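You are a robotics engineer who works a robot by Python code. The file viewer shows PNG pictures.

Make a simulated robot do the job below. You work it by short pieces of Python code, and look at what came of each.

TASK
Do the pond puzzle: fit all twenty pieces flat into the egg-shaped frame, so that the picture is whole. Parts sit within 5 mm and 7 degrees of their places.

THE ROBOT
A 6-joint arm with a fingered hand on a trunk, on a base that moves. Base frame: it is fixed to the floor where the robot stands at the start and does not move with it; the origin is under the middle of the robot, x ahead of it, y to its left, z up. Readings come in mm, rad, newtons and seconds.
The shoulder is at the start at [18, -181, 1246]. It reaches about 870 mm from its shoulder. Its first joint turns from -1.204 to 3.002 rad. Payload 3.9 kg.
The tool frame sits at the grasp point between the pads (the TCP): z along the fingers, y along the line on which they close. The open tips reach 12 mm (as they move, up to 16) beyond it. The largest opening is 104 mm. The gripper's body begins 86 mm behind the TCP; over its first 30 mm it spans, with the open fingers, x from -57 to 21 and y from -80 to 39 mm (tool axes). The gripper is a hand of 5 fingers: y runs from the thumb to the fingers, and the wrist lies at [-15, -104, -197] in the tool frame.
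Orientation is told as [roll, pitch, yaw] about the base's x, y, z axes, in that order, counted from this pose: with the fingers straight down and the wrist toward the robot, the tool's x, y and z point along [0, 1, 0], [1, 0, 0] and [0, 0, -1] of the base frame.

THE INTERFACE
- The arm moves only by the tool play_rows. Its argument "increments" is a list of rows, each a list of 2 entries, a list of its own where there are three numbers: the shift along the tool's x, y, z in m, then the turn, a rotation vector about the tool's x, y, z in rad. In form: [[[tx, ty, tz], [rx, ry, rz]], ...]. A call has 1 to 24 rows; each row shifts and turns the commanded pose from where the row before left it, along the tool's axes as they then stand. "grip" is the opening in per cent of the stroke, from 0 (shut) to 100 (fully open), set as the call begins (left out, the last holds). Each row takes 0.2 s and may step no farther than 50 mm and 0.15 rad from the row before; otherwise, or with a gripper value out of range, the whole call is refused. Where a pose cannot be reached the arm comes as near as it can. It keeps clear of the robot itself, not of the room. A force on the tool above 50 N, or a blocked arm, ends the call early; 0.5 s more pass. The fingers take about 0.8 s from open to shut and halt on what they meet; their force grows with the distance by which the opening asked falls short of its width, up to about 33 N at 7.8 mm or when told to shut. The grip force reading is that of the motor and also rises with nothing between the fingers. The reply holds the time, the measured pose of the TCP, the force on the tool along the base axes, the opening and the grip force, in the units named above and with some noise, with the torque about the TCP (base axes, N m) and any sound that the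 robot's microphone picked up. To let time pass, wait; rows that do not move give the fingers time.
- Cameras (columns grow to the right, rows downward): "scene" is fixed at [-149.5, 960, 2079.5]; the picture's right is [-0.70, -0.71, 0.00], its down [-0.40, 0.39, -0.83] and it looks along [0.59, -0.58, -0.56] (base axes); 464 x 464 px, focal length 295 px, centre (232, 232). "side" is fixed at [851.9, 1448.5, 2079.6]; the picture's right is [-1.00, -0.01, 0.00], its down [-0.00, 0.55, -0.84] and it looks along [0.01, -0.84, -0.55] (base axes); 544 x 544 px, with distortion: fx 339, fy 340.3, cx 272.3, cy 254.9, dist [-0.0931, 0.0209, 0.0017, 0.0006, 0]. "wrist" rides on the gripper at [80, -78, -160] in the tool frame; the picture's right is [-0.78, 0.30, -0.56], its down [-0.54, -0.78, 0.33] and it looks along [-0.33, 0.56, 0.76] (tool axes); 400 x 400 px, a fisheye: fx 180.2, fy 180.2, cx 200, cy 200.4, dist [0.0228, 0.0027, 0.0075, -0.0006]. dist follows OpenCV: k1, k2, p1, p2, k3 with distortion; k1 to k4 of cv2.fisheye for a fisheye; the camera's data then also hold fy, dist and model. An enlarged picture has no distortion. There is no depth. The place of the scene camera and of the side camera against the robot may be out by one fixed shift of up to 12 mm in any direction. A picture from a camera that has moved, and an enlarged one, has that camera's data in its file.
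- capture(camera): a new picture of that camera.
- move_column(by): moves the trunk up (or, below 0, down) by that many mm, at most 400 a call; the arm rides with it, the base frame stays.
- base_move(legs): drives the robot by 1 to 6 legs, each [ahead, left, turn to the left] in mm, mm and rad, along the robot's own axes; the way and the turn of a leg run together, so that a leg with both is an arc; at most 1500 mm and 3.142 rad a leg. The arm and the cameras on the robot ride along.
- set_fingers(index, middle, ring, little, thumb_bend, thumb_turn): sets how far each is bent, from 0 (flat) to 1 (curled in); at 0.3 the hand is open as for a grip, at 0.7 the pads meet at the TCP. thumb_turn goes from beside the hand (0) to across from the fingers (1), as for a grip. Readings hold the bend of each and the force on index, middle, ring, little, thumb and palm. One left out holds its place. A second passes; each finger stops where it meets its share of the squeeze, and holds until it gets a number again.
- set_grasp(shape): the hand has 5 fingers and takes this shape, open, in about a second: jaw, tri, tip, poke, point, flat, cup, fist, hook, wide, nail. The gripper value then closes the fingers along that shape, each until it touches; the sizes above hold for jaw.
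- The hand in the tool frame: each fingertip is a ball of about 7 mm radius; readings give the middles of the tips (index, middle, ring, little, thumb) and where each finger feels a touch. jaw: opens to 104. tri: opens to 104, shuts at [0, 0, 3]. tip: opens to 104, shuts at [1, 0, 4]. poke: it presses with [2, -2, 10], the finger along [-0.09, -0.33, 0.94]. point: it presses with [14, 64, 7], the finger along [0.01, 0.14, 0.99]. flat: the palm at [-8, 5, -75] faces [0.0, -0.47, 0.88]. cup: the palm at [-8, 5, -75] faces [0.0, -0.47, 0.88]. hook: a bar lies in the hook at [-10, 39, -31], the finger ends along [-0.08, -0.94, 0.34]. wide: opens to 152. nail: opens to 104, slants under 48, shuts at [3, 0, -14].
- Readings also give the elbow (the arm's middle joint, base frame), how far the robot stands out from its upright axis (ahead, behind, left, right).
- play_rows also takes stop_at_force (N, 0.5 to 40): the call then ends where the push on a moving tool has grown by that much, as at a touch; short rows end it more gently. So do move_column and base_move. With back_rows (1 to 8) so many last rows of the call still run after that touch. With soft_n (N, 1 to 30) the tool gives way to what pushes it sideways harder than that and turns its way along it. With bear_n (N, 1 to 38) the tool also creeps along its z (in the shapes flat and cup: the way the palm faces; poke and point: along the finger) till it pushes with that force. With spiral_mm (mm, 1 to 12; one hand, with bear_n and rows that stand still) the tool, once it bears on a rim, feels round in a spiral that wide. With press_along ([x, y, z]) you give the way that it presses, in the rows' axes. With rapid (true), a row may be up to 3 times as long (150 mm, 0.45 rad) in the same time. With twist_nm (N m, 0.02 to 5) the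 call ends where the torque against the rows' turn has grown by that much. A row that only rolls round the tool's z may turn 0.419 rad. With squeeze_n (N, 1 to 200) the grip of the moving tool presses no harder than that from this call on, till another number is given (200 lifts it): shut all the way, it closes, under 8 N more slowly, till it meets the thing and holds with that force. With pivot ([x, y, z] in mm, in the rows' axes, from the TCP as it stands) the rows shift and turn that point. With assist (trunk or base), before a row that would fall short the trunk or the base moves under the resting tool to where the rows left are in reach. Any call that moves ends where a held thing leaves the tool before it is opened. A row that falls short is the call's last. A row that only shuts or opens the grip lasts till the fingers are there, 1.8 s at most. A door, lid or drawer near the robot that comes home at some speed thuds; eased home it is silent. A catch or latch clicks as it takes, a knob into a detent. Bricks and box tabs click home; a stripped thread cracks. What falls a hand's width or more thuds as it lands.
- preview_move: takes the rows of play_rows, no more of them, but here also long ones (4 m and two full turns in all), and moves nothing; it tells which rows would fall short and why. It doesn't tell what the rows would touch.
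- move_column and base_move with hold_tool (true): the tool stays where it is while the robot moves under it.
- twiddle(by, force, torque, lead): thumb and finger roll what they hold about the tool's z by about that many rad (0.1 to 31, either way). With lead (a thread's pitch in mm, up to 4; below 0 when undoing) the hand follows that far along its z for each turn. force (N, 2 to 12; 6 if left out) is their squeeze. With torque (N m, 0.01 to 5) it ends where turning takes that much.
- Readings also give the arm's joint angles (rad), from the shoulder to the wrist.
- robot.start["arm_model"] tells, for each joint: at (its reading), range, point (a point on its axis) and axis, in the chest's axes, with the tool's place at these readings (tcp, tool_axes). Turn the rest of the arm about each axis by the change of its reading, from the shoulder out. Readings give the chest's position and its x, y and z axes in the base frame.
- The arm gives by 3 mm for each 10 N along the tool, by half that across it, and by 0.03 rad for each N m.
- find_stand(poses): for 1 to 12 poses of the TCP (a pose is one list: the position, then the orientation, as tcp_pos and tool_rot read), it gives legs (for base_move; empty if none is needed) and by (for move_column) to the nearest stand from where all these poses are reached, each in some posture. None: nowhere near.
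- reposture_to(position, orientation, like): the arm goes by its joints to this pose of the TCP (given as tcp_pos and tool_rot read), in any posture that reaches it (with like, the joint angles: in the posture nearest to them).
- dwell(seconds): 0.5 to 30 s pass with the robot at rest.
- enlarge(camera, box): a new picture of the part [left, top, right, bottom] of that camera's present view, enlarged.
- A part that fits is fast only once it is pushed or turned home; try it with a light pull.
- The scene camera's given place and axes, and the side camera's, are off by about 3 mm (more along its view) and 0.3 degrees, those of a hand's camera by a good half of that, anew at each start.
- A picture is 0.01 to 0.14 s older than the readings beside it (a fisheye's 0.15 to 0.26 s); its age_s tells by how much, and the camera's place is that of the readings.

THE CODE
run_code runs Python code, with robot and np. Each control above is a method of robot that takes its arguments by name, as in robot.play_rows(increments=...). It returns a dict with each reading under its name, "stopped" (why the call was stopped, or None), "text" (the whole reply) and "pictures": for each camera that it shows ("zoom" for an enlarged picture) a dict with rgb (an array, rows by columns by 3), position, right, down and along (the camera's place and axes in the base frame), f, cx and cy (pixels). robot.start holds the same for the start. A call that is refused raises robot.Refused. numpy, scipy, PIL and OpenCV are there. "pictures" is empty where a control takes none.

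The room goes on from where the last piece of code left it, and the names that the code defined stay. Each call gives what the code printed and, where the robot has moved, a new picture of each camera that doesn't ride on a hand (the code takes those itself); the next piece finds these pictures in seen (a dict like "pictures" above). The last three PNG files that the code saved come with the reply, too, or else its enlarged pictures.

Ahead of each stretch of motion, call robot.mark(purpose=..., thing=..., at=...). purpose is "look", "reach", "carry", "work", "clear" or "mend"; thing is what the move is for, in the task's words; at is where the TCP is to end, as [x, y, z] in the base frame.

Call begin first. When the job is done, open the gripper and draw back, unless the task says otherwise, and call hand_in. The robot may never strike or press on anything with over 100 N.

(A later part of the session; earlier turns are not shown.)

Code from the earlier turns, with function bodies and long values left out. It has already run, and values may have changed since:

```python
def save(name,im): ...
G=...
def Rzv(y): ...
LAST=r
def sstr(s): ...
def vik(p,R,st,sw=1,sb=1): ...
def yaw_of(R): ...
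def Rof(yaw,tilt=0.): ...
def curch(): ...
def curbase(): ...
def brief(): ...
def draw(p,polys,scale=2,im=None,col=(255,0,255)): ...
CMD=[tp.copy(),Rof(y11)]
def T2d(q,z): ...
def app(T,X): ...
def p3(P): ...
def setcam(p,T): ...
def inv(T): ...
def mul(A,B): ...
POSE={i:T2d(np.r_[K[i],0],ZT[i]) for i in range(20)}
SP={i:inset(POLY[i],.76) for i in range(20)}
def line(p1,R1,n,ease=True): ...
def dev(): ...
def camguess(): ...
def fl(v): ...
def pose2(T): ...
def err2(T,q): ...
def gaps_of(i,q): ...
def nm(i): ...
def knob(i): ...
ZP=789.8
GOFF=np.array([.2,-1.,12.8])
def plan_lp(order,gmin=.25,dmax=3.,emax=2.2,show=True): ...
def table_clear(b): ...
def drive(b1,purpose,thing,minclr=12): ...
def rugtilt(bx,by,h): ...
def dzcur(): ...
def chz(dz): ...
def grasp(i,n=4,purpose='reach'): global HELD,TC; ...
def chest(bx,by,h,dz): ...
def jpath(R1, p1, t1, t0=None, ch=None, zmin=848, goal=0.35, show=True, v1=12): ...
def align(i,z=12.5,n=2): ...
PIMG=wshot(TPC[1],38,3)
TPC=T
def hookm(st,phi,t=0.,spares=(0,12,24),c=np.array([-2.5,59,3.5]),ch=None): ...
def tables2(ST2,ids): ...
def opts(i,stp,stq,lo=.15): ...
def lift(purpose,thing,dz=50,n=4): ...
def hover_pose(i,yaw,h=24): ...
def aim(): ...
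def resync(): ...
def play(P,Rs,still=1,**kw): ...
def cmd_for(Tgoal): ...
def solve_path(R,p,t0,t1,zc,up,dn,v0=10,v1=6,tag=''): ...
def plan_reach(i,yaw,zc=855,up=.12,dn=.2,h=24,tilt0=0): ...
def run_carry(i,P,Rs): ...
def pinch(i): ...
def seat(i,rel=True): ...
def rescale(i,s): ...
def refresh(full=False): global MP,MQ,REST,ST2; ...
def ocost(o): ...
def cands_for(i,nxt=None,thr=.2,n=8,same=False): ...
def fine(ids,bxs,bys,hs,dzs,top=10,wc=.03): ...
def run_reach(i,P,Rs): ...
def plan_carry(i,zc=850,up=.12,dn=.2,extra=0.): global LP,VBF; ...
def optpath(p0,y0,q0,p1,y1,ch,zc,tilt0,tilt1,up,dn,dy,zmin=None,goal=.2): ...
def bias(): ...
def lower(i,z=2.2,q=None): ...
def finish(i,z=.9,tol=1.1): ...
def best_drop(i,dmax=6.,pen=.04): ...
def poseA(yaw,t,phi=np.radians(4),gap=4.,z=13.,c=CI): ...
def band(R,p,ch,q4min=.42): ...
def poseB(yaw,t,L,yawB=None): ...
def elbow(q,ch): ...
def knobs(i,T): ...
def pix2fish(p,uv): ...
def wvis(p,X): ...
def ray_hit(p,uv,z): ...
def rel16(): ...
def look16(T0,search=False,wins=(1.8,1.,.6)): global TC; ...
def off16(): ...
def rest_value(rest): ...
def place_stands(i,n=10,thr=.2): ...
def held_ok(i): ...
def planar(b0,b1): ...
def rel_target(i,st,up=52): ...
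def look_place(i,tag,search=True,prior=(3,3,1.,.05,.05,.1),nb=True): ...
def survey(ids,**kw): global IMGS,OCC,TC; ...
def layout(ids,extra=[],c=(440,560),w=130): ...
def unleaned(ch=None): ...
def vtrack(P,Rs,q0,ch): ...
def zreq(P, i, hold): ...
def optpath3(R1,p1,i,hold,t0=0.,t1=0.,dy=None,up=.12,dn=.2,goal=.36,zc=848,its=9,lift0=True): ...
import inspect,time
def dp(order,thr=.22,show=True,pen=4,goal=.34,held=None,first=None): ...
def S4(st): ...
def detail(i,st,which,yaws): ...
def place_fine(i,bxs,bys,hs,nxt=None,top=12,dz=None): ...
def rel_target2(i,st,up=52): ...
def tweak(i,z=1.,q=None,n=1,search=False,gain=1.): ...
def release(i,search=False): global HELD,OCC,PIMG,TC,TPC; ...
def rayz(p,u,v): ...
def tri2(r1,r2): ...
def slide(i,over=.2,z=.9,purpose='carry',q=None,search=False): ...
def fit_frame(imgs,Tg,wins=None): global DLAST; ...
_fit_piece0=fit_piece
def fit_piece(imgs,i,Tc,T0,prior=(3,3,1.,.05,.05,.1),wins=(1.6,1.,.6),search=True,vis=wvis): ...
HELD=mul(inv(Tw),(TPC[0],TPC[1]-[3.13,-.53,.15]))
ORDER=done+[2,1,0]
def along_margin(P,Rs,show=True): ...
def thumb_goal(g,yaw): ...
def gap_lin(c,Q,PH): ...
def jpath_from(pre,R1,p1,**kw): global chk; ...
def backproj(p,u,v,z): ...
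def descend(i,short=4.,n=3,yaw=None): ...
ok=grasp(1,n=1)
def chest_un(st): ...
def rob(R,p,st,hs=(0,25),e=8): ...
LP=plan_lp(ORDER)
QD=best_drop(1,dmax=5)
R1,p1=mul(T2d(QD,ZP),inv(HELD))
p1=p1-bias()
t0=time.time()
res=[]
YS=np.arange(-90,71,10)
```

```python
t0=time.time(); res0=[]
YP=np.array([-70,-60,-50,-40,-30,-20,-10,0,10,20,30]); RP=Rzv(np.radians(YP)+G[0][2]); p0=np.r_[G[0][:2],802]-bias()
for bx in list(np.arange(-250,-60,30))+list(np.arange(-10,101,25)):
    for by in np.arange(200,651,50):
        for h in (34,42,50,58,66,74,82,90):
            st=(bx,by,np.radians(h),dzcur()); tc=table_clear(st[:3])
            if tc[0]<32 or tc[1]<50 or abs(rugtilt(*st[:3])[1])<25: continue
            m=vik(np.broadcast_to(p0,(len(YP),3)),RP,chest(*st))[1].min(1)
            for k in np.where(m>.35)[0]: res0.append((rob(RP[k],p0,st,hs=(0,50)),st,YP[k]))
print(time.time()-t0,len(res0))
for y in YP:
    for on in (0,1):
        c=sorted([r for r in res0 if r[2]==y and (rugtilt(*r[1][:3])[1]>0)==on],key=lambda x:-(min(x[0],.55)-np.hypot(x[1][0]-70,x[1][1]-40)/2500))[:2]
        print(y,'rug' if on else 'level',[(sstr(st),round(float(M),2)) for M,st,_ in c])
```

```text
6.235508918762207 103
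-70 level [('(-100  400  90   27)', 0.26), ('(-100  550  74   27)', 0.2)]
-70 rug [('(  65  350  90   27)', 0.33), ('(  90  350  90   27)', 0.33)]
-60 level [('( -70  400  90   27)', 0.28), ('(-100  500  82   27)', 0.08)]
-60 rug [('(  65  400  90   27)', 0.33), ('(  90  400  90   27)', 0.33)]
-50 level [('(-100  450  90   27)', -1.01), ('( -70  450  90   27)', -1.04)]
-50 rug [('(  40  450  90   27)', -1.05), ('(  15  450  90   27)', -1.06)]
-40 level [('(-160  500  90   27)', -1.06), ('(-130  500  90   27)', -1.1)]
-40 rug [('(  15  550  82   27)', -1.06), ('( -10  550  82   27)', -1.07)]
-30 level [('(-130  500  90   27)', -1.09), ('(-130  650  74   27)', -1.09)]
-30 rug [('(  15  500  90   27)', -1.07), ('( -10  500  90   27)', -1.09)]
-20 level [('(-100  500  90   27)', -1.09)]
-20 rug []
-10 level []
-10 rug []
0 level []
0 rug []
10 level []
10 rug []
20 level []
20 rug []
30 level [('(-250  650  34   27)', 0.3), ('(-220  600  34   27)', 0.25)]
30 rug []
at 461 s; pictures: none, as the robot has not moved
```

```python
res0=[]; YP=np.array([-75,-70,-65,-60,-55,-50]); RP=Rzv(np.radians(YP)+G[0][2])
for bx in np.arange(-150,61,20):
    for by in np.arange(280,501,25):
        for h in (86,90,94,98,102,106,110):
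            st=(bx,by,np.radians(h),dzcur()); tc=table_clear(st[:3])
            if tc[0]<32 or tc[1]<50 or rugtilt(*st[:3])[1]>-28: continue
            m=vik(np.broadcast_to(p0,(len(YP),3)),RP,chest(*st))[1].min(1)
            for k in np.where(m>.33)[0]: res0.append((rob(RP[k],p0,st,hs=(0,50)),st,YP[k]))
for y in YP:
    c=sorted([r for r in res0 if r[2]==y],key=lambda x:-x[0])[:4]
    print(y,[(sstr(st),round(float(M),2),round(rugtilt(*st[:3])[1])) for M,st,_ in c])
for M,st in sorted([r for r in res if r[1][0]<-20],key=lambda x:-(min(x[0],.5)-(np.hypot(x[1][0]-54,x[1][1]-146)+np.hypot(x[1][0]-85,x[1][1]-60))/3000-abs(x[1][2]-1)/6))[:8]: print('place1',sstr(st),round(M,2),'rug',round(rugtilt(*st[:3])[1]))
```

```text
-75 [('( -50  280  98   27)', 0.41, -43), ('( -70  330  94   27)', 0.38, -50), ('( -70  355  90   27)', 0.37, -40), ('( -50  305  94   27)', 0.37, -32)]
-70 [('( -50  330  94   27)', 0.39, -30), ('( -70  305  98   27)', 0.38, -61), ('( -90  380  90   27)', 0.34, -58), ('( -70  330  94   27)', 0.34, -50)]
-65 [('( -50  305  98   27)', 0.35, -41), ('( -50  280 102   27)', 0.34, -53), ('( -70  280 102   27)', 0.33, -73), ('( -70  380  90   27)', 0.32, -38)]
-60 [('( -30  280 102   27)', 0.35, -33), ('( -50  355  94   27)', 0.33, -29), ('( -70  330  98   27)', 0.31, -60), ('( -50  280 102   27)', 0.31, -53)]
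-55 [('( -50  330  98   27)', 0.31, -40), ('( -70  305 102   27)', 0.3, -72), ('( -70  280 106   27)', 0.27, -84), ('( -50  305 102   27)', 0.26, -52)]
-50 [('( -30  305 102   27)', 0.28, -32), ('( -50  280 106   27)', 0.26, -64), ('( -30  280 106   27)', 0.22, -44), ('( -90  330 102   27)', 0.2, -90)]
place1 (-110  100  70   27) 0.51 rug -68
place1 ( -90   75  74   27) 0.53 rug -53
place1 (-130  125  66   27) 0.5 rug -84
place1 ( -70   50  74   27) 0.49 rug -34
place1 ( -70   50  78   27) 0.56 rug -39
place1 (-110  100  74   27) 0.52 rug -71
place1 ( -90   75  78   27) 0.53 rug -57
place1 (-130  100  70   27) 0.55 rug -88
at 461 s; pictures: none, as the robot has not moved
```

```python
ST=(-83,66,np.radians(75))
R,p=rel_target(1,ST,up=50); print(p,np.degrees(yaw_of(R)),vik(p,R,curch()))
P,Rs,ok=optpath3(R,p,1,True,dn=.02,up=.06); print(ok); along_margin(P,Rs);
```

```text
[670.26 493.83 852.65] 68.10639814055982 (array([ 0.81,  0.19,  0.  ,  0.81,  0.4 , -1.02, -0.46]), array([0.59, 0.93, 0.77, 2.18, 9.  ]))
path margin [0.57 0.25 0.79 1.98] turn -3 rows 19 len 590.0 q [ 0.83  0.2   0.    0.78  0.43 -1.02 -0.47] every row is in reach
True
[718. -88. 811.] 71 [0.67 0.31 1.97] [0.07 0.27] [-0.18  1.2   0.    0.7   2.19 -1.04 -1.52]
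[720. -67. 819.] 75 [0.69 0.34 2.  ] [0.08 0.25] [-0.19  1.21  0.    0.78  2.17 -1.04 -1.49]
[722. -35. 824.] 79 [0.78 0.38 1.97] [0.24 0.25] [-0.13  1.2   0.    0.85  2.08 -1.06 -1.45]
[724.   5. 824.] 83 [0.87 0.44 1.89] [0.53 0.3 ] [-0.03  1.14  0.    0.9   1.93 -1.1  -1.41]
[725.  48. 824.] 87 [0.86 0.5  1.79] [0.81 0.38] [ 0.08  1.08  0.    0.94  1.78 -1.15 -1.35]
[725.  91. 825.] 89 [0.82 0.58 1.68] [1.02 0.48] [ 0.18  1.    0.    0.98  1.64 -1.19 -1.29]
[724. 135. 828.] 90 [0.8  0.66 1.57] [0.95 0.58] [ 0.25  0.93  0.    1.02  1.52 -1.21 -1.22]
[722. 178. 833.] 90 [0.79 0.74 1.45] [0.9  0.69] [ 0.32  0.86  0.    1.06  1.4  -1.22 -1.13]
[719. 220. 838.] 88 [0.78 0.82 1.33] [0.85 0.79] [ 0.38  0.78  0.    1.1   1.27 -1.22 -1.02]
[715. 263. 843.] 86 [0.78 0.91 1.19] [0.81 0.9 ] [ 0.44  0.7   0.    1.12  1.14 -1.22 -0.92]
[710. 306. 848.] 83 [0.79 0.98 1.06] [0.78 1.01] [ 0.5   0.61  0.    1.13  1.   -1.22 -0.82]
[703. 349. 851.] 80 [0.81 1.05 0.93] [0.77 1.1 ] [ 0.56  0.51  0.    1.11  0.86 -1.2  -0.73]
[696. 389. 853.] 77 [0.82 1.08 0.84] [0.77 1.18] [ 0.62  0.42  0.    1.06  0.73 -1.17 -0.66]
[689. 422. 853.] 74 [0.75 1.08 0.78] [0.73 1.23] [ 0.68  0.34  0.    1.    0.62 -1.14 -0.6 ]
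[683. 448. 853.] 72 [0.69 1.05 0.76] [0.67 1.25] [ 0.72  0.29  0.    0.94  0.54 -1.1  -0.55]
[678. 468. 853.] 70 [0.64 1.01 0.76] [0.62 1.25] [ 0.76  0.24  0.    0.89  0.48 -1.07 -0.51]
[674. 481. 853.] 69 [0.62 0.97 0.76] [0.59 1.24] [ 0.78  0.22  0.    0.85  0.44 -1.04 -0.49]
[672. 488. 853.] 69 [0.6  0.95 0.77] [0.57 1.23] [ 0.8   0.2   0.    0.83  0.42 -1.03 -0.47]
[670. 494. 853.] 68 [0.59 0.93 0.77] [0.56 1.22] [ 0.81  0.19  0.    0.81  0.4  -1.02 -0.46]
at 461 s; pictures: scene, side
```

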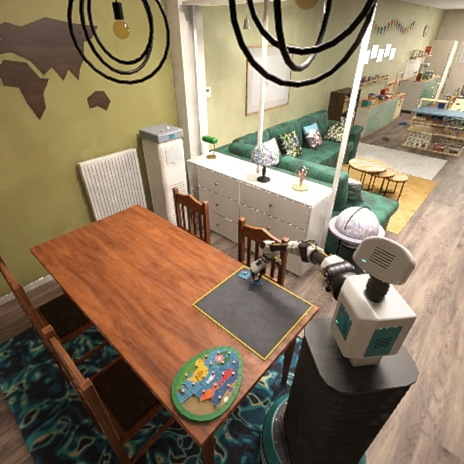

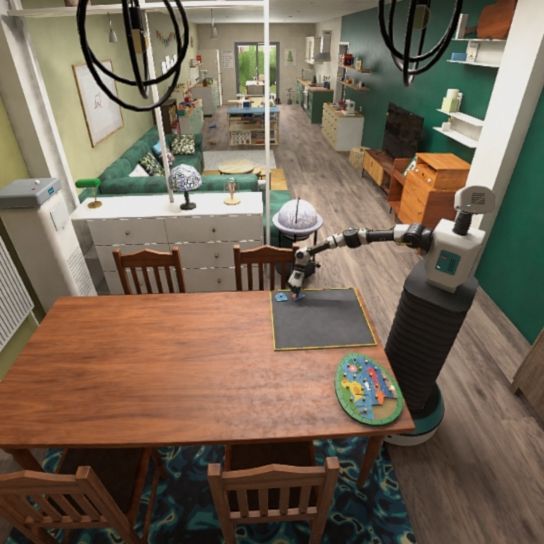

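```python
robot.mark(purpose='carry',thing=nm(1),at=fl(np.r_[G[1][:2],802])); r=play(P,Rs,still=0); brief(); print(held_ok(1),LAST['fingertips'][0],LAST['fingertips'][4],LAST['touch'])
if held_ok(1) and not r['stopped']:
    ok=drive(ST[:3],'carry',nm(1)); print(ok,resync()); brief(); DLAST=np.zeros(6)
    look_place(1,'high',search='rot',nb=False); pinch(1)
```

```text
t 465.4 tcp [670.4, 492.6, 850.7] rot [-0.031, -0.013, 1.187] F [-0.7, -0.1, -0.1] open 5.6 gf 6.1 ff [6.8, 0.0, 0.1, 0.0, 6.9, 0.0] base [53.9, 146.1, 0.935] q [0.777, 0.19, 0.0, 0.871, 0.393, -1.033, -0.44]
True [1.4, 9.8, 4.4] [-0.1, -12.5, 2.6] [[1.4, 5.4, 4.1], None, None, None, [-0.5, -6.7, 2.7]]
drive [-132.34   89.11    0.37] clear table/legs [ 64. 128.] tcp y range 493.0 614.0 z 851.0
landed [-79.9  65.7   1.3] off [ 3.1  -0.3  -0.23] clear [216. 216.] dev [-2.6   1.81 -4.45 -4.09 -0.94  3.24]
True [ 4.83 -2.69 -0.34]
t 467.6 tcp [366.4, 614.6, 848.2] rot [-0.026, -0.002, 1.562] F [-0.1, 0.3, -0.3] open 5.2 gf 6.5 ff [6.8, 0.0, 0.0, 0.0, 6.9, 0.1] base [-79.9, 65.7, 1.305] q [0.705, 0.161, 0.0, 1.04, 0.326, -1.112, -0.379]
[high] cam fit [ 0.21  0.66 -0.36] [42, 292, 105] 0.044 | vis-cmd [ 4.08  2.11 -5.94] [ 0.1  4.2 -2.6] F [-0.1, 0.3, -0.3] ff 6.8 6.9
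   slip [ 0.23  0.2  -0.4 ] [-0.14 -0.31 -0.28] 138 6 0.011 | z 44.2 tilt [-0.19  0.27] vs drop [ 4.24  0.18 -0.48] vs fin [ 6.12  1.09 -0.69] gaps {2: -2.29, 16: 2.56, -1: 4.09}
   knob in pinch [ 0.26 -0.21  3.75] tips mid [ 0.45 -1.05  3.5 ] open 5.2 dev [ 2.23 -0.88 -4.79]
at 468 s; pictures: scene, side, a.png
```

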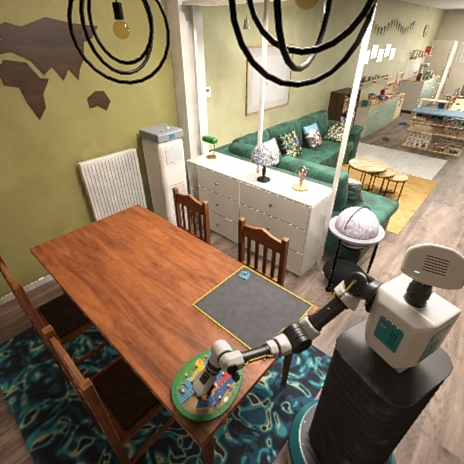

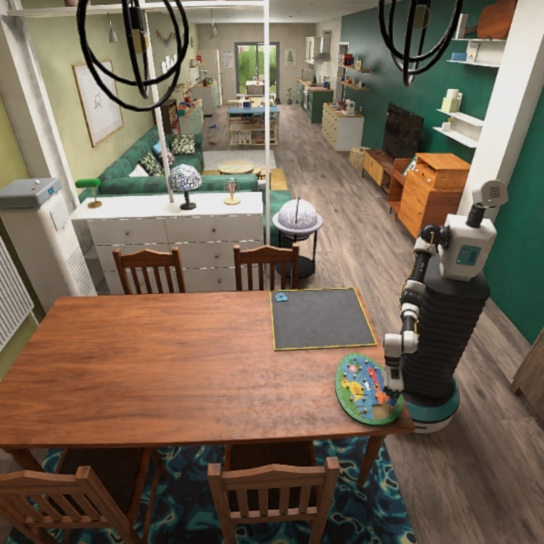

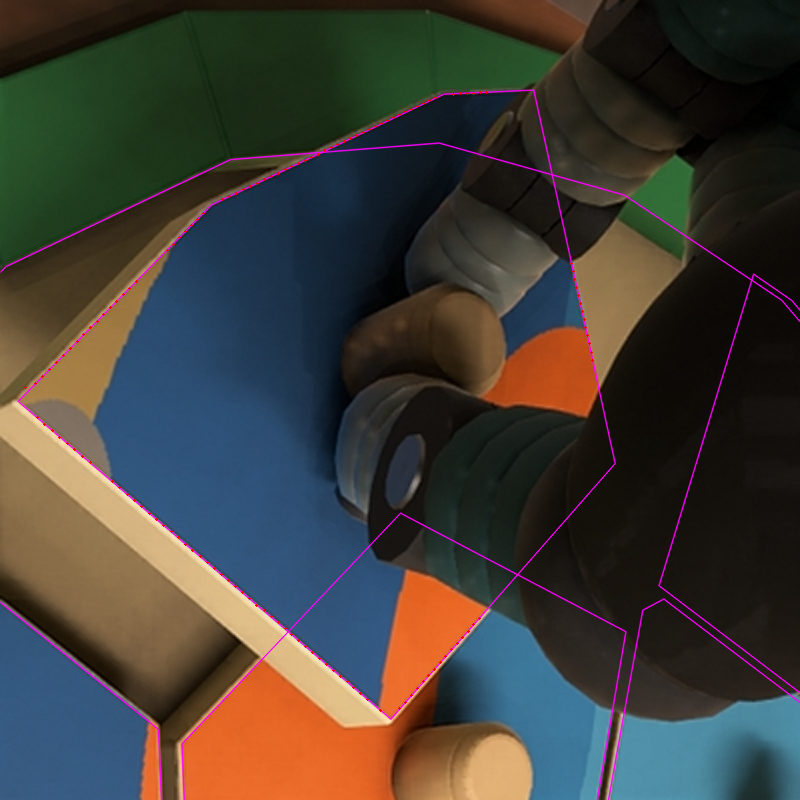

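```python
def to_hover2(i,q,n=4,hov=14.,keep=.25):
    R,p=cmd_for(T2d(q,ZP+hov)); p=p+dev()[:3]*(1-keep); print('to hover',p-CMD[0])
    robot.mark(purpose='carry',thing=nm(i),at=fl(p-[0,0,hov])); P,Rs=line(p,R,n,ease=False); t=np.arange(1,n+1)/n; s=np.minimum(1,t*1.6)[:,None]; P[:,:2]=CMD[0][:2]+s*(p-CMD[0])[:2]; P[:,2]=CMD[0][2]+(1-(1-t)**1.7)*(p-CMD[0])[2]
    r=play(P,Rs,still=2); brief(); look_place(i,'hover',search='rot',nb='all'); pinch(i); print(err2(TPC,q),dev())
to_hover2(1,QD,n=4,hov=15.5)
```

```text
to hover [ -2.53  -0.9  -32.3 ]
t 469.8 tcp [361.0, 612.7, 820.3] rot [-0.026, -0.005, 1.571] F [-1.2, -0.4, -0.5] open 5.2 gf 6.2 ff [6.9, 0.0, 0.0, 0.1, 6.8, 0.0] base [-79.8, 65.7, 1.305] q [0.693, 0.148, 0.0, 0.977, 0.333, -1.04, -0.407]
[hover] cam fit [-0.48  0.33 -1.33] [22, 207, 87] 0.036 | vis-cmd [ 0.47  0.73 -2.37] [-6.4  2.8 -2.6] F [-1.2, -0.4, -0.5] ff 6.9 6.8
   neighbours moved  11:unseen 7:unseen 12:unseen 15:unseen 4:[-0.3  -0.08  0.13](148,0.05) 13:unseen 19:unseen 17:unseen 8:[-0.37 -0.06 -0.15](100,0.06) 10:unseen 16:none 18:[-0.78 -0.18  1.33](157,0.07) 6:[-0.37 -0.04  0.08](179,0.08) 5:none 3:[-0.07  0.11 -0.01](100,0.05) 14:[0.31 0.16 0.73](104,0.06) 9:unseen 2:[-0.1  -0.16 -0.17](105,0.04)
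   slip [-0.01 -0.03  0.07] [-0.06  0.01  0.05] 137 6 0.01 | z 15.55 tilt [-0.07  0.42] vs drop [-2.04 -2.17 -0.08] vs fin [ 0.05 -1.41 -0.44] gaps {2: 2.51, 16: -0.88, -1: 0.47}
   knob in pinch [ 0.26 -0.23  3.67] tips mid [ 0.45 -1.05  3.5 ] open 5.2 dev [-0.64 -1.88 -0.4 ]
[-1.93 -2.15  0.04] [-0.64 -1.88 -0.4  -3.48 -2.22  0.69]
at 470 s; pictures: scene, side, a.png
```

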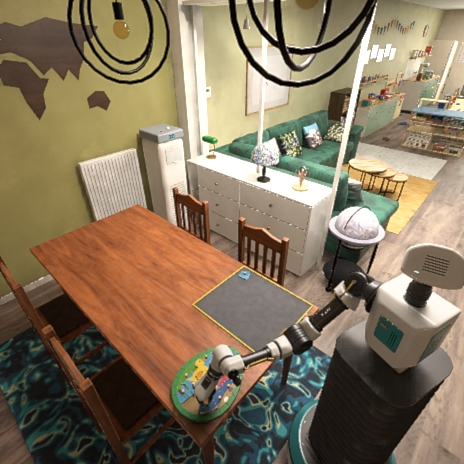

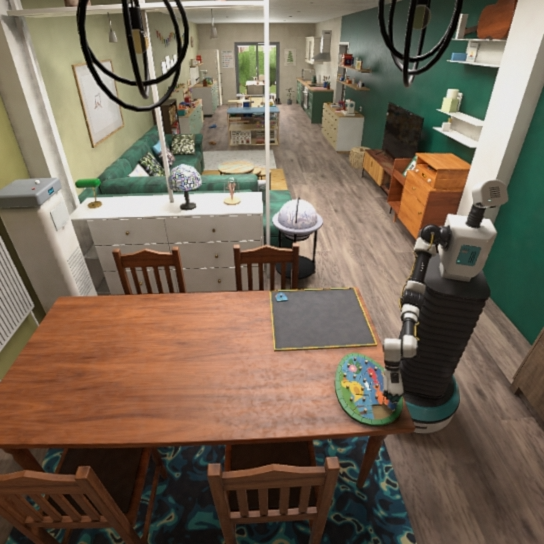

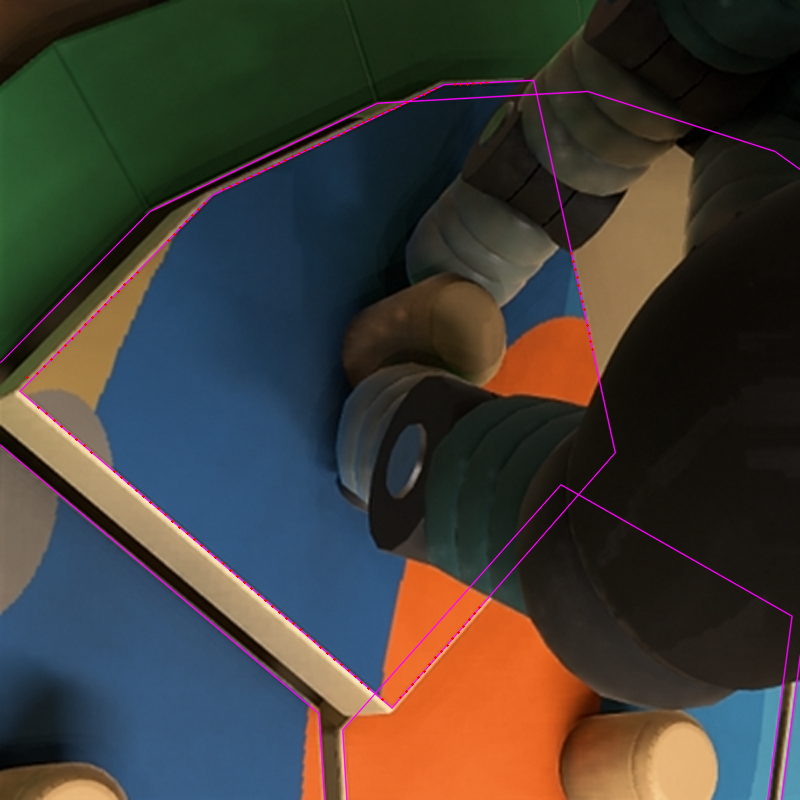

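```python
QD=best_drop(1,dmax=5); LP[1]['drop']=QD+[-.2,-.3,0]
r=align(1,z=13,n=2); print(err2(TPC,QD),dev())
```

```text
drop [ 2.01  0.74 -0.51] {2: 1.64, 16: 1.68, -1: 1.64}
[aligned] cam fit [-0.53  1.26  0.33] [28, 206, 87] 0.048 | vis-cmd [ 0.65  1.81 -0.33] [-2.3  2.8 -0.8] F [-0.4, -0.7, 0.2] ff 6.8 6.8
   slip [ 0.01  0.08 -0.14] [0.01 0.03 0.02] 137 6 0.01 | z 14.9 tilt [ 0.03 -0.24] vs drop [0.19 1.21 0.12] vs fin [ 2.    1.65 -0.39] gaps {2: 2.09, 16: 2.5, -1: 0.85}
   knob in pinch [ 0.25 -0.16  3.81] open 5.2 [1.4, 9.8, 4.4] [-0.5, -11.9, 2.6] [[1.5, 5.5, 4.2], None, None, None, [0.0, -7.7, 3.0]]
[-0.01  0.91  0.12] [-0.41 -1.74  0.05 -1.9  -0.46  3.04]
at 471 s; pictures: scene, side, a.png
```

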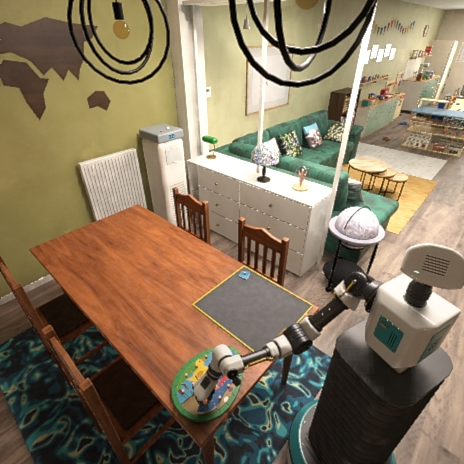

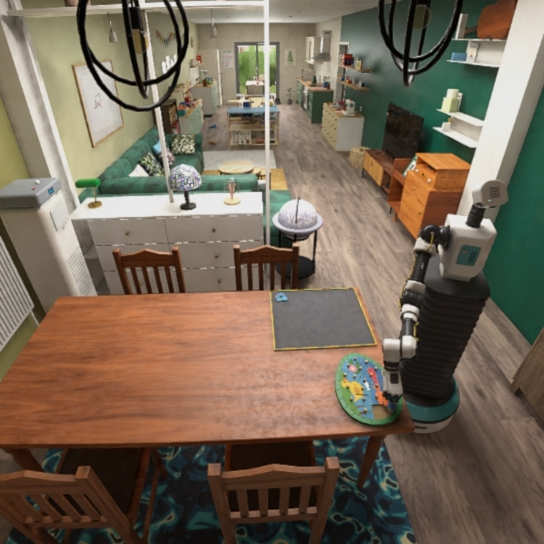

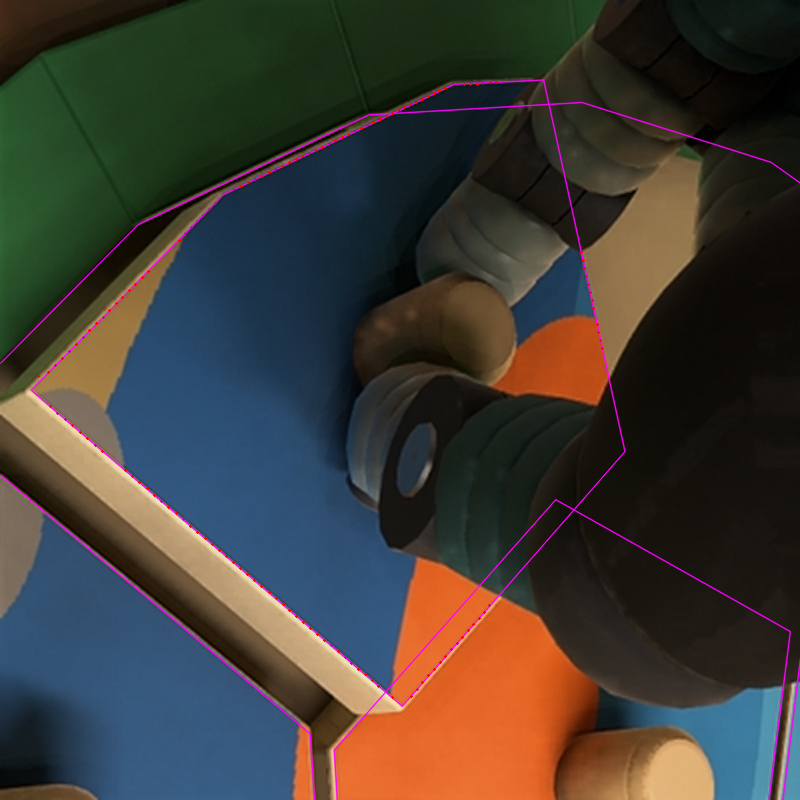

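```python
r=lower(1,z=2.4,q=QD+[0,-.25,0]); pinch(1); print(err2(TPC,QD), ((LP[1]['fin']-G[1])*[1,1,57.3]).round(2))
```

```text
[down] cam fit [-0.4  -0.53  2.36] [22, 196, 77] 0.038 | vis-cmd [0.34 3.01 0.52] [0.8 5.2 0.9] F [-0.2, 0.6, -0.5] ff 6.8 6.8
   neighbours moved  16:none 2:[0.06 0.1  0.12](123,0.02)
   slip [ 0.02 -0.02 -0.01] [-0.01 -0.05 -0.  ] 137 6 0.009 | z 3.24 tilt [ 0.09 -0.16] vs drop [-0.37  0.96 -0.06] vs fin [ 1.69  1.71 -0.42] gaps {2: 2.34, 16: 2.51, -1: 0.63}
   knob in pinch [ 0.24 -0.17  3.82] tips mid [ 0.45 -1.05  3.5 ] open 5.2 dev [-0.82  1.27 -1.15]
[-0.32  0.97  0.09] [-0.46 -0.58  0.27]
at 472 s; pictures: scene, side, a.png
```

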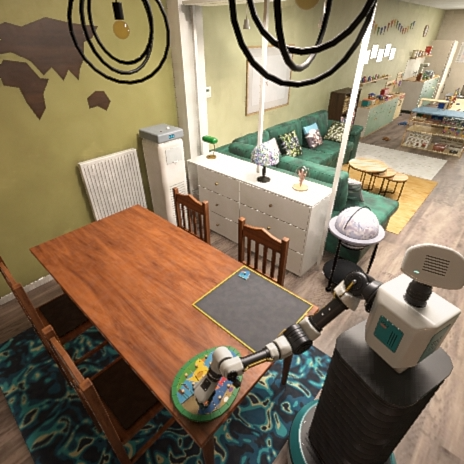

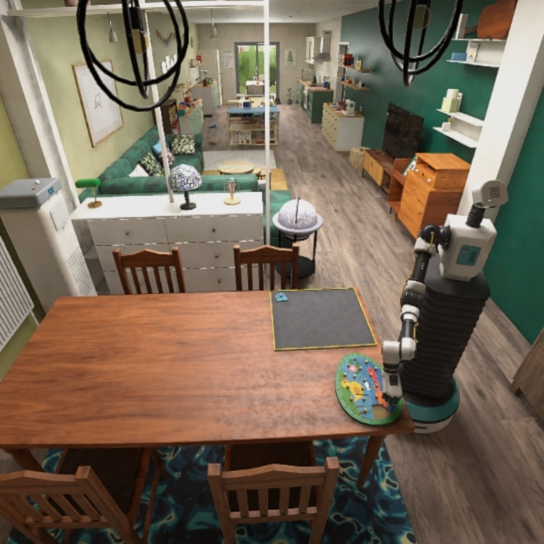

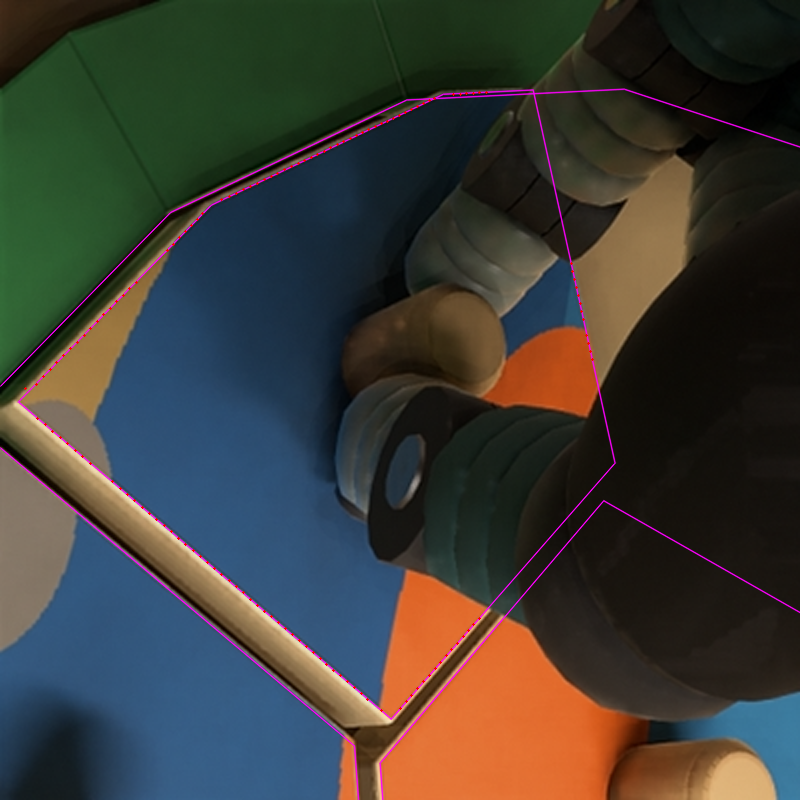

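```python
r=slide(1,z=1.,over=0.,q=LP[1]['fin']+[-.3,-.6,0]); print(err2(TPC,G[1]))
```

```text
[slid] cam fit [-1.13  0.02 -0.49] [35, 191, 79] 0.043 | vis-cmd [ 1.05  2.66 -0.42] [ 4.8  5.5 -6.2] F [0.8, 0.3, 1.0] ff 7.0 6.7
   neighbours moved  16:[0.02 0.15 0.18](168,0.11) 2:[-0.03  0.   -0.03](116,0.02)
   slip [ 0.04  0.09 -0.06] [0.04 0.05 0.36] 137 6 0.007 | z -0.0 tilt [ 0.06 -0.27] vs drop [-1.66 -1.6   0.31] vs fin [ 0.45 -0.92 -0.13] gaps {2: 2.4, 16: -0.49, -1: 0.88}
   knob in pinch [ 0.19 -0.09  3.89] tips mid [ 0.45 -1.05  3.5 ] open 5.2 dev [0.6  0.35 0.79]
[-0.03 -1.39  0.22]
at 473 s; pictures: scene, side, a.png
```

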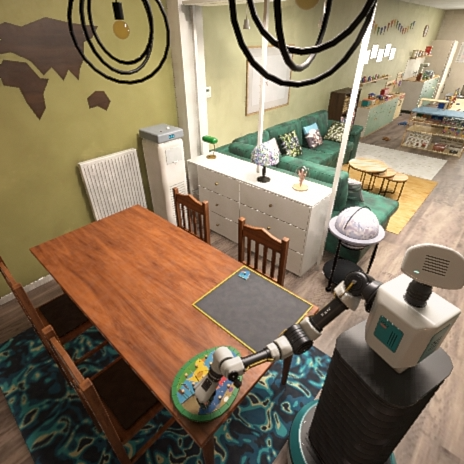

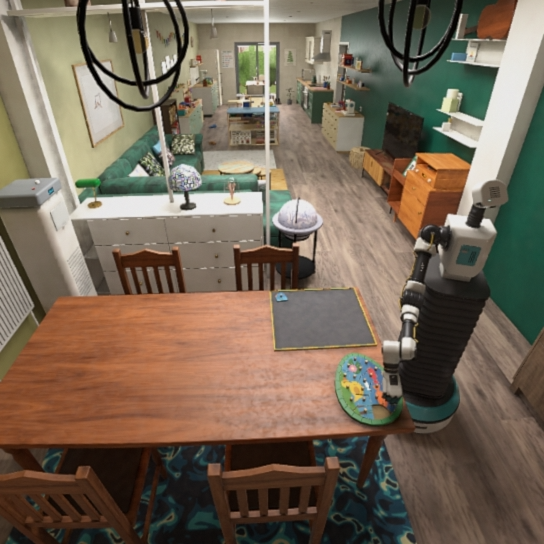

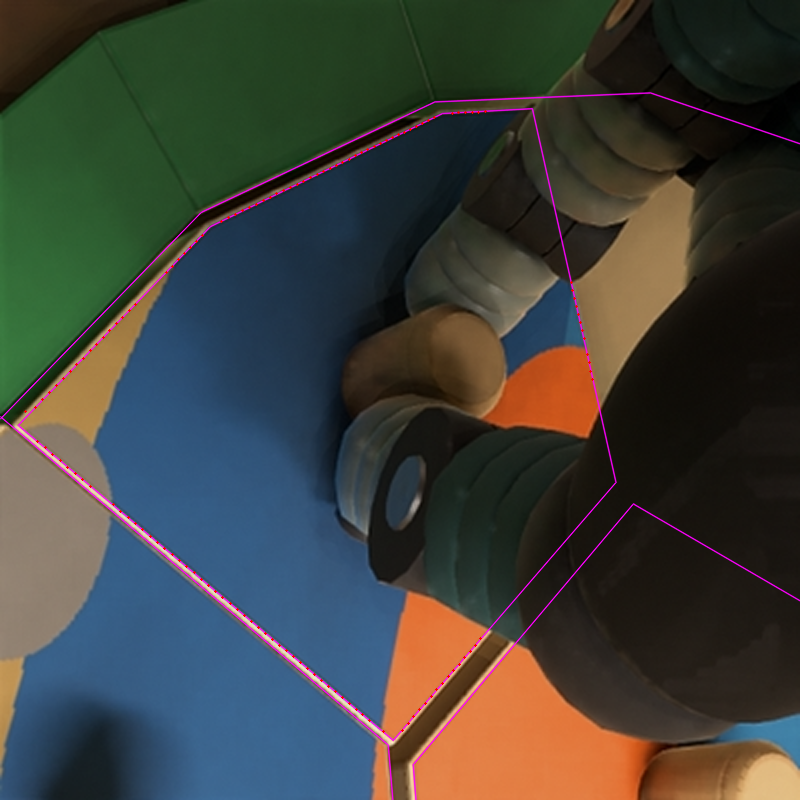

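```python
ok=tweak(1,z=.5,q=G[1]+[-.85,-1.25,np.radians(.2)]); print(ok,err2(TPC,G[1]))
if ok:
    release(1); LP=plan_lp(ORDER); print(gaps_of(0,LP[0]['drop']),((LP[0]['drop']-G[0])*[1,1,57.3]).round(2))
```

```text
[tweak] cam fit [-1.35 -1.21 -0.41] [4, 189, 83] 0.03 | vis-cmd [ 0.63  2.26 -1.05] [ 2.8  1.9 -5.7] F [-0.4, 0.2, 0.1] ff 6.5 7.0
   neighbours moved  16:none 2:[ 0.01  0.   -0.02](119,0.02)
   slip [-0.    0.01  0.28] [0.29 0.3  0.05] 136 6 0.008 | z 0.15 tilt [ 0.09 -0.17] vs drop [-2.87 -1.89  0.36] vs fin [-0.74 -1.21 -0.08] gaps {2: 3.34, 16: -1.04, -1: -0.14}
   knob in pinch [ 0.14 -0.12  3.61] tips mid [ 0.45 -1.05  3.5 ] open 5.2 dev [0.34 1.15 0.09]
True [-1.22 -1.67  0.28]
[open] cam fit [-1.41 -0.6  -0.47] [0, 189, 78] 0.034 | vis-cmd [ 0.27  3.05 -1.15] [ 3.3  1.1 -6. ] F [-0.4, 0.6, -0.2] ff 0.0 0.0
   neighbours moved  16:none 2:[ 0.   -0.04 -0.02](108,0.03)
   slip [ 0.43 -0.33  0.19] [0.18 0.09 0.5 ] 123 6 0.008 | z 0.09 tilt [ 0.05 -0.21] vs drop [-2.81 -1.42  0.85] vs fin [-0.66 -0.74  0.41] gaps {2: 3.27, 16: -0.83, -1: -0.12}
placed 1 vs nominal [-1.11 -1.18  0.77] {2: 3.25, 16: -0.81, -1: -0.1}
clearances {0: 1.21} slack 0.0
{1: 1.2, 2: 1.26, 9: 1.92, 14: 1.21, -1: 1.21} [-0.86 -1.34  0.49]
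at 475 s; pictures: scene, side, a.png
```

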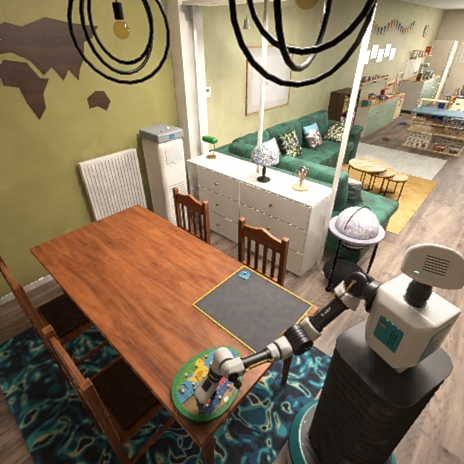

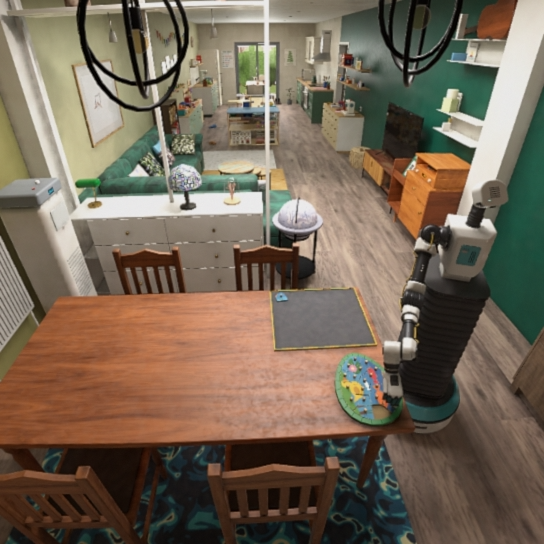

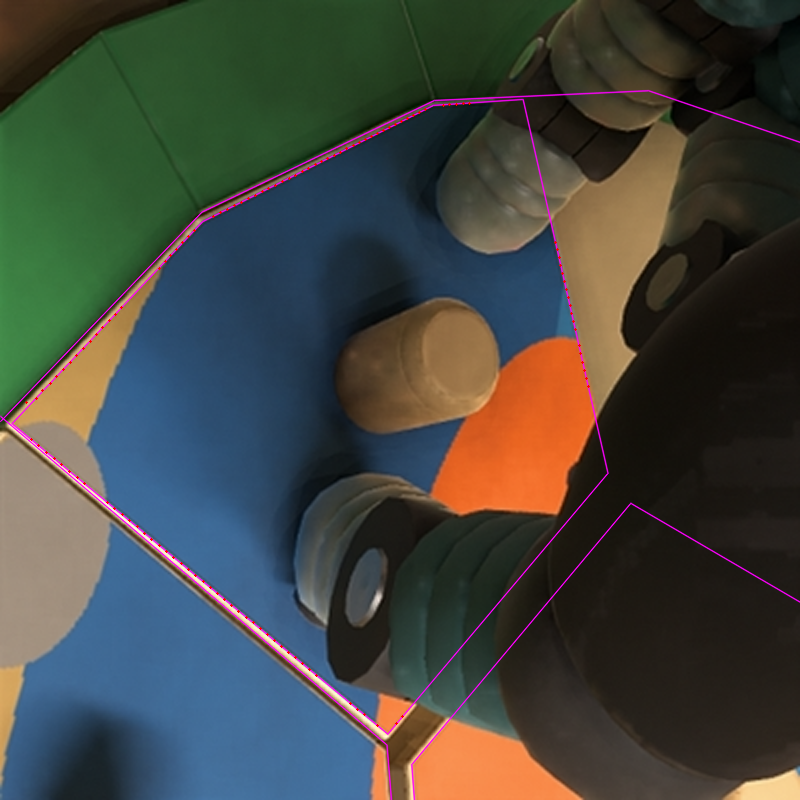

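```python
lift('clear',nm(1),50); brief()
ok=drive((92,66,np.radians(58)),'reach',nm(0)); print(ok,resync()); brief()
s=(*curbase(),dzcur()); print([(int(y),round(float(rob(Rof(np.radians(y),0),np.r_[knob(0)[:2],799]-[0,2,0],s,e=4)),2)) for y in (-80,-75,-70,-65,-60,-55)])
detail(0,curch(),'pick',[-80,-75,-70,-65,-60])
```

```text
t 475.9 tcp [361.7, 613.5, 854.6] rot [-0.028, -0.009, 1.568] F [-0.7, -1.2, -0.9] open 27.8 gf 0.1 ff [0.0, 0.1, 0.0, 0.0, 0.1, 0.0] base [-79.8, 65.7, 1.305] q [0.682, 0.157, 0.0, 1.101, 0.321, -1.143, -0.37]
drive [  69.34 -157.86   -0.29] clear table/legs [32. 56.] tcp y range 463.0 614.0 z 855.0
landed [89.1  67.8   1.01] off [-2.9  1.8  0.1] clear [35. 59.] dev [-1.51 -6.19  4.99  5.25  0.33 -6.72]
True [-2.42  5.73 -1.17]
t 478.0 tcp [666.5, 459.7, 858.9] rot [-0.024, -0.009, 1.276] F [-0.2, 0.2, -0.5] open 27.8 gf 0.0 ff [0.1, 0.0, 0.0, 0.1, 0.0, 0.0] base [89.1, 67.8, 1.014] q [0.744, 0.188, 0.0, 0.955, 0.389, -1.086, -0.422]
[(-80, 0.12), (-75, 0.4), (-70, 0.51), (-65, 0.54), (-60, 0.58), (-55, 0.61)]
0 pick here -80 m [0.4  0.44 1.29 2.23] q [ 0.5   0.73  0.    0.51  0.05 -1.4   1.9 ]
0 pick here -75 m [0.42 0.6  1.27 2.13] q [ 0.39  0.75  0.    0.66  0.1  -1.41  1.86]
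0 pick here -70 m [0.45 0.69 1.27 2.07] q [ 0.3   0.77  0.    0.76  0.14 -1.4   1.83]
0 pick here -65 m [0.48 0.72 1.28 2.05] q [ 0.23  0.79  0.    0.85  0.17 -1.38  1.79]
0 pick here -60 m [0.53 0.7  1.3  2.04] q [ 0.16  0.81  0.    0.92  0.2  -1.35  1.75]
at 478 s; pictures: scene, side
```

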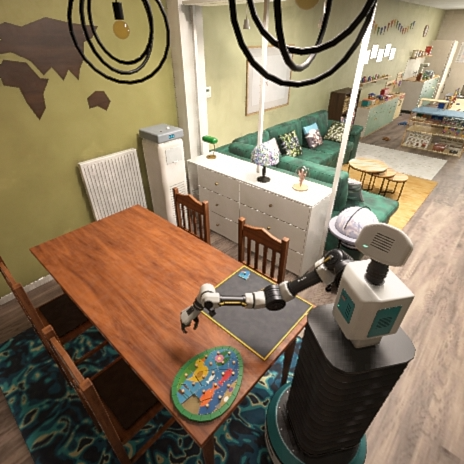

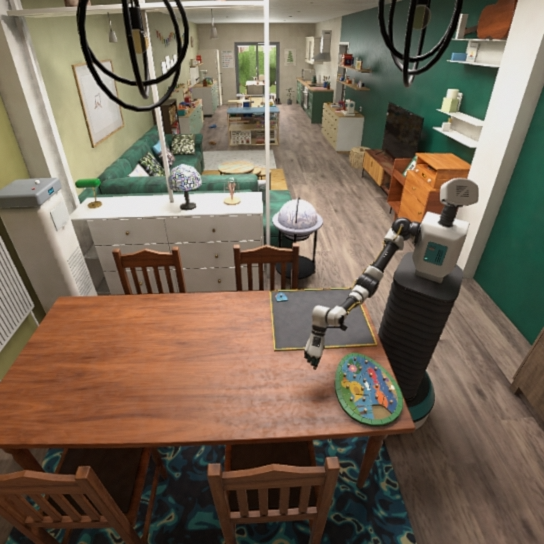

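```python
R,p=hover_pose(0,np.radians(-72)); P,Rs,ok=jpath(R,p,0,0,zmin=832,v1=7); print(ok); along_margin(P,Rs);
```

```text
path margin [0.51 0.72 0.55 1.53 9.  ] bend [[12.2, 2.6, -2.6, 0.0], [21.0, 6.2, -1.1, -0.1]] rows 21 turn -145 q [ 0.26  0.81  0.    0.87  0.2  -1.5   1.85] every row is in reach
True
[677. 445. 854.] 69 [0.61 1.11 0.65] [0.58 1.28] [ 0.72  0.21  0.    0.97  0.38 -1.06 -0.36]
[687. 422. 852.] 63 [0.64 1.16 0.59] [0.61 1.28] [ 0.65  0.24  0.    1.05  0.33 -1.07 -0.23]
[699. 392. 849.] 55 [0.67 1.19 0.55] [0.65 1.26] [ 0.58  0.27  0.    1.13  0.27 -1.07 -0.07]
[711. 363. 847.] 47 [0.71 1.19 0.53] [0.68 1.23] [ 0.52  0.3   0.    1.19  0.21 -1.07  0.1 ]
[723. 334. 845.] 38 [0.74 1.18 0.54] [0.72 1.2 ] [ 0.46  0.34  0.    1.23  0.15 -1.08  0.26]
[734. 305. 843.] 30 [0.77 1.17 0.56] [0.76 1.17] [ 0.42  0.37  0.    1.26  0.09 -1.1   0.42]
[745. 276. 841.] 22 [0.81 1.15 0.6 ] [0.79 1.15] [ 0.38  0.4   0.    1.28  0.04 -1.13  0.58]
[755. 248. 840.] 13 [0.84 1.14 0.65] [0.76 1.13] [ 0.35  0.44  0.    1.28  0.01 -1.16  0.73]
[764. 219. 838.] 5 [0.81 1.14 0.7 ] [0.72 1.11] [ 0.33  0.47  0.    1.28 -0.02 -1.2   0.87]
[773. 190. 837.] -3 [0.77 1.13 0.76] [0.68 1.09] [ 0.31  0.51  0.    1.27 -0.04 -1.24  1.01]
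[781. 160. 835.] -12 [0.73 1.11 0.82] [0.63 1.07] [ 0.29  0.54  0.    1.25 -0.04 -1.28  1.13]
[789. 130. 834.] -20 [0.68 1.09 0.89] [0.58 1.04] [ 0.27  0.58  0.    1.23 -0.03 -1.33  1.26]
[796. 100. 832.] -28 [0.64 1.07 0.96] [0.54 1.01] [ 0.26  0.61  0.    1.2  -0.02 -1.37  1.37]
[802.  68. 832.] -36 [0.6  1.03 1.03] [0.49 0.96] [ 0.26  0.65  0.    1.16  0.01 -1.41  1.48]
[807.  36. 831.] -45 [0.56 0.98 1.11] [0.45 0.91] [ 0.25  0.69  0.    1.12  0.05 -1.45  1.58]
[811.   2. 830.] -53 [0.53 0.92 1.18] [0.42 0.86] [ 0.25  0.73  0.    1.06  0.09 -1.48  1.68]
[814. -28. 828.] -60 [0.51 0.86 1.24] [0.4 0.8] [ 0.25  0.76  0.    1.    0.13 -1.49  1.75]
[815. -51. 827.] -65 [0.51 0.81 1.29] [0.39 0.76] [ 0.25  0.78  0.    0.95  0.16 -1.5   1.8 ]
[816. -67. 826.] -69 [0.51 0.76 1.32] [0.39 0.73] [ 0.26  0.8   0.    0.91  0.18 -1.5   1.83]
[816. -77. 825.] -71 [0.51 0.74 1.33] [0.39 0.71] [ 0.26  0.81  0.    0.88  0.19 -1.5   1.84]
[816. -84. 825.] -72 [0.51 0.72 1.35] [0.39 0.7 ] [ 0.26  0.81  0.    0.87  0.2  -1.5   1.85]
at 478 s; pictures: scene, side
```

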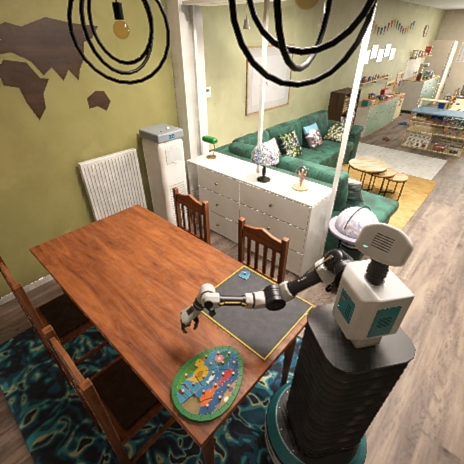

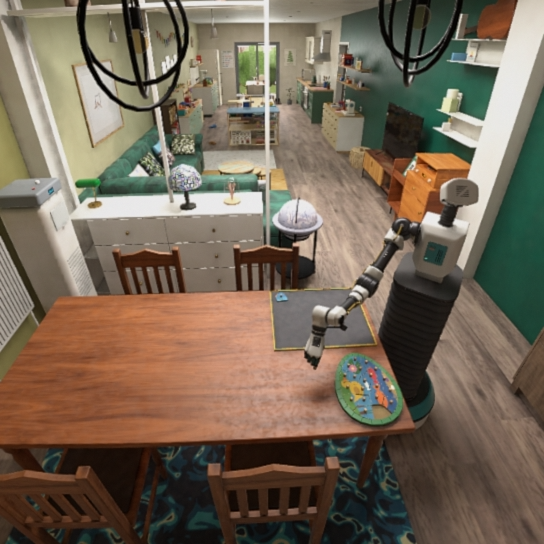

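```python
SP0_0=SP[0].copy()
ok=run_reach(0,P,Rs); print(ok)
```

```text
t 482.9 tcp [813.2, -83.1, 829.3] rot [0.007, 0.008, -1.252] F [0.3, 0.3, 0.0] open 27.8 gf 0.0 ff [0.1, 0.0, 0.1, 0.1, 0.0, 0.0] base [89.0, 67.9, 1.014] q [0.199, 0.841, 0.0, 0.969, 0.243, -1.543, 1.89]
dev [-2.82  0.64  4.23  9.78 -4.16  4.61]
[hover 0] ids [0] cam fit [ 2.46 -4.58  0.19] bias [-0.04] vis-cmd [-0.54 -2.82  3.6 ] knob in tool [ 1.78 -5.23 41.7 ] shape change 0.12 scale 1.0
True
at 483 s; pictures: scene, side, c.png
```

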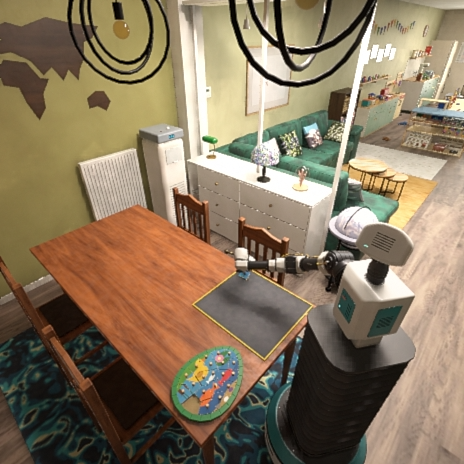

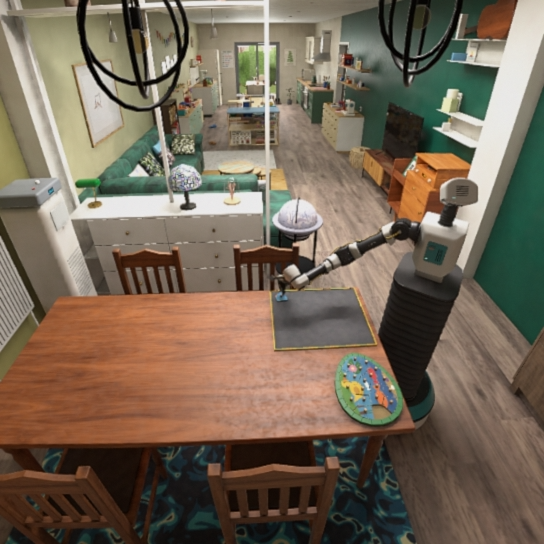

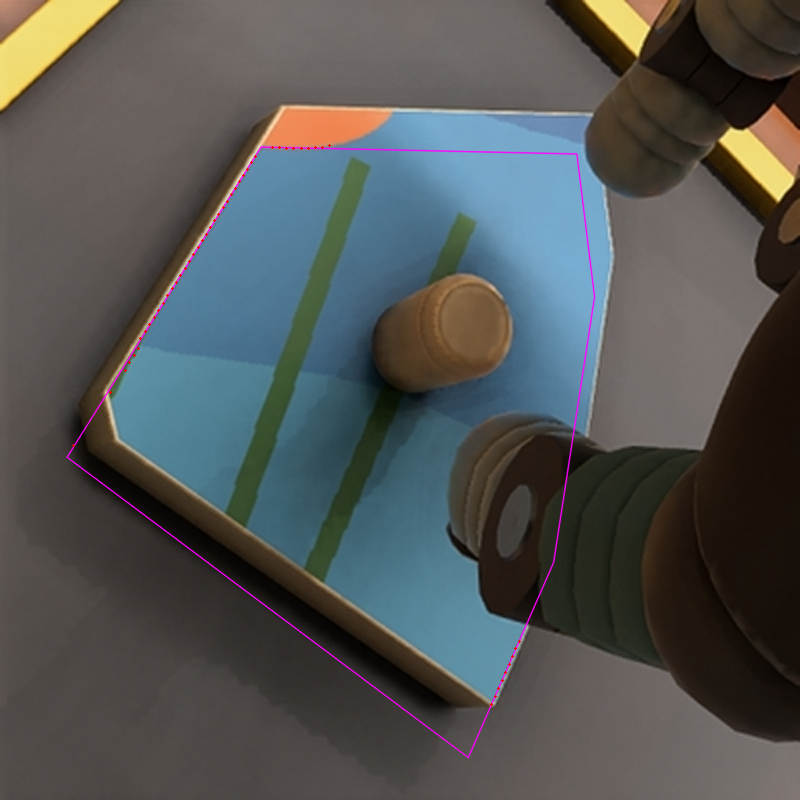

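```python
SP[0]=SP0_0.copy(); TC=camguess(); z0=POSE[0][1][2]; best=None
for dx in (-2,0,2):
    for dy in (-2,0,2):
        T,d,m,r=_fit_piece0([PIMG],0,TC,T2d(pose2(POSE[0])+[dx,dy,0],z0),prior=(3,3,.8,.0001,.0001,.1),search=False); sc=np.sum(np.exp(-(r/.15)**2))
        if best is None or sc>best[0]: best=(sc,T,len(r))
print(best[0],best[2],best[1][1]-POSE[0][1]); dz=best[1][1][2]-z0; POSE[0]=(best[1][0],best[1][1]-[0,0,dz]); TC=(TC[0],TC[1]-[0,0,dz])
p=setcam(PIMG,TC); a=app(inv(POSE[0]),backproj(p,105.5/2,393/2,z0))[:2]; b=app(inv(POSE[0]),backproj(p,119/2,439/2,z0))[:2]; print(SP[0].round(2),a,b,np.linalg.norm(a-b))
save('a.png',draw(p,[app(POSE[0],p3(SP[0]))],2))
```

```text
86.22008899311936 172 [-0.73 -1.03  0.83]
[[-37.72  25.37]
 [-31.89   0.1 ]
 [-13.58 -31.22]
 [  1.88 -44.76]
 [ 34.05  -9.05]
 [ 23.27  34.54]] [24.31 31.96] [19.46 34.55] 5.49815790114638
at 483 s; pictures: a.png
```

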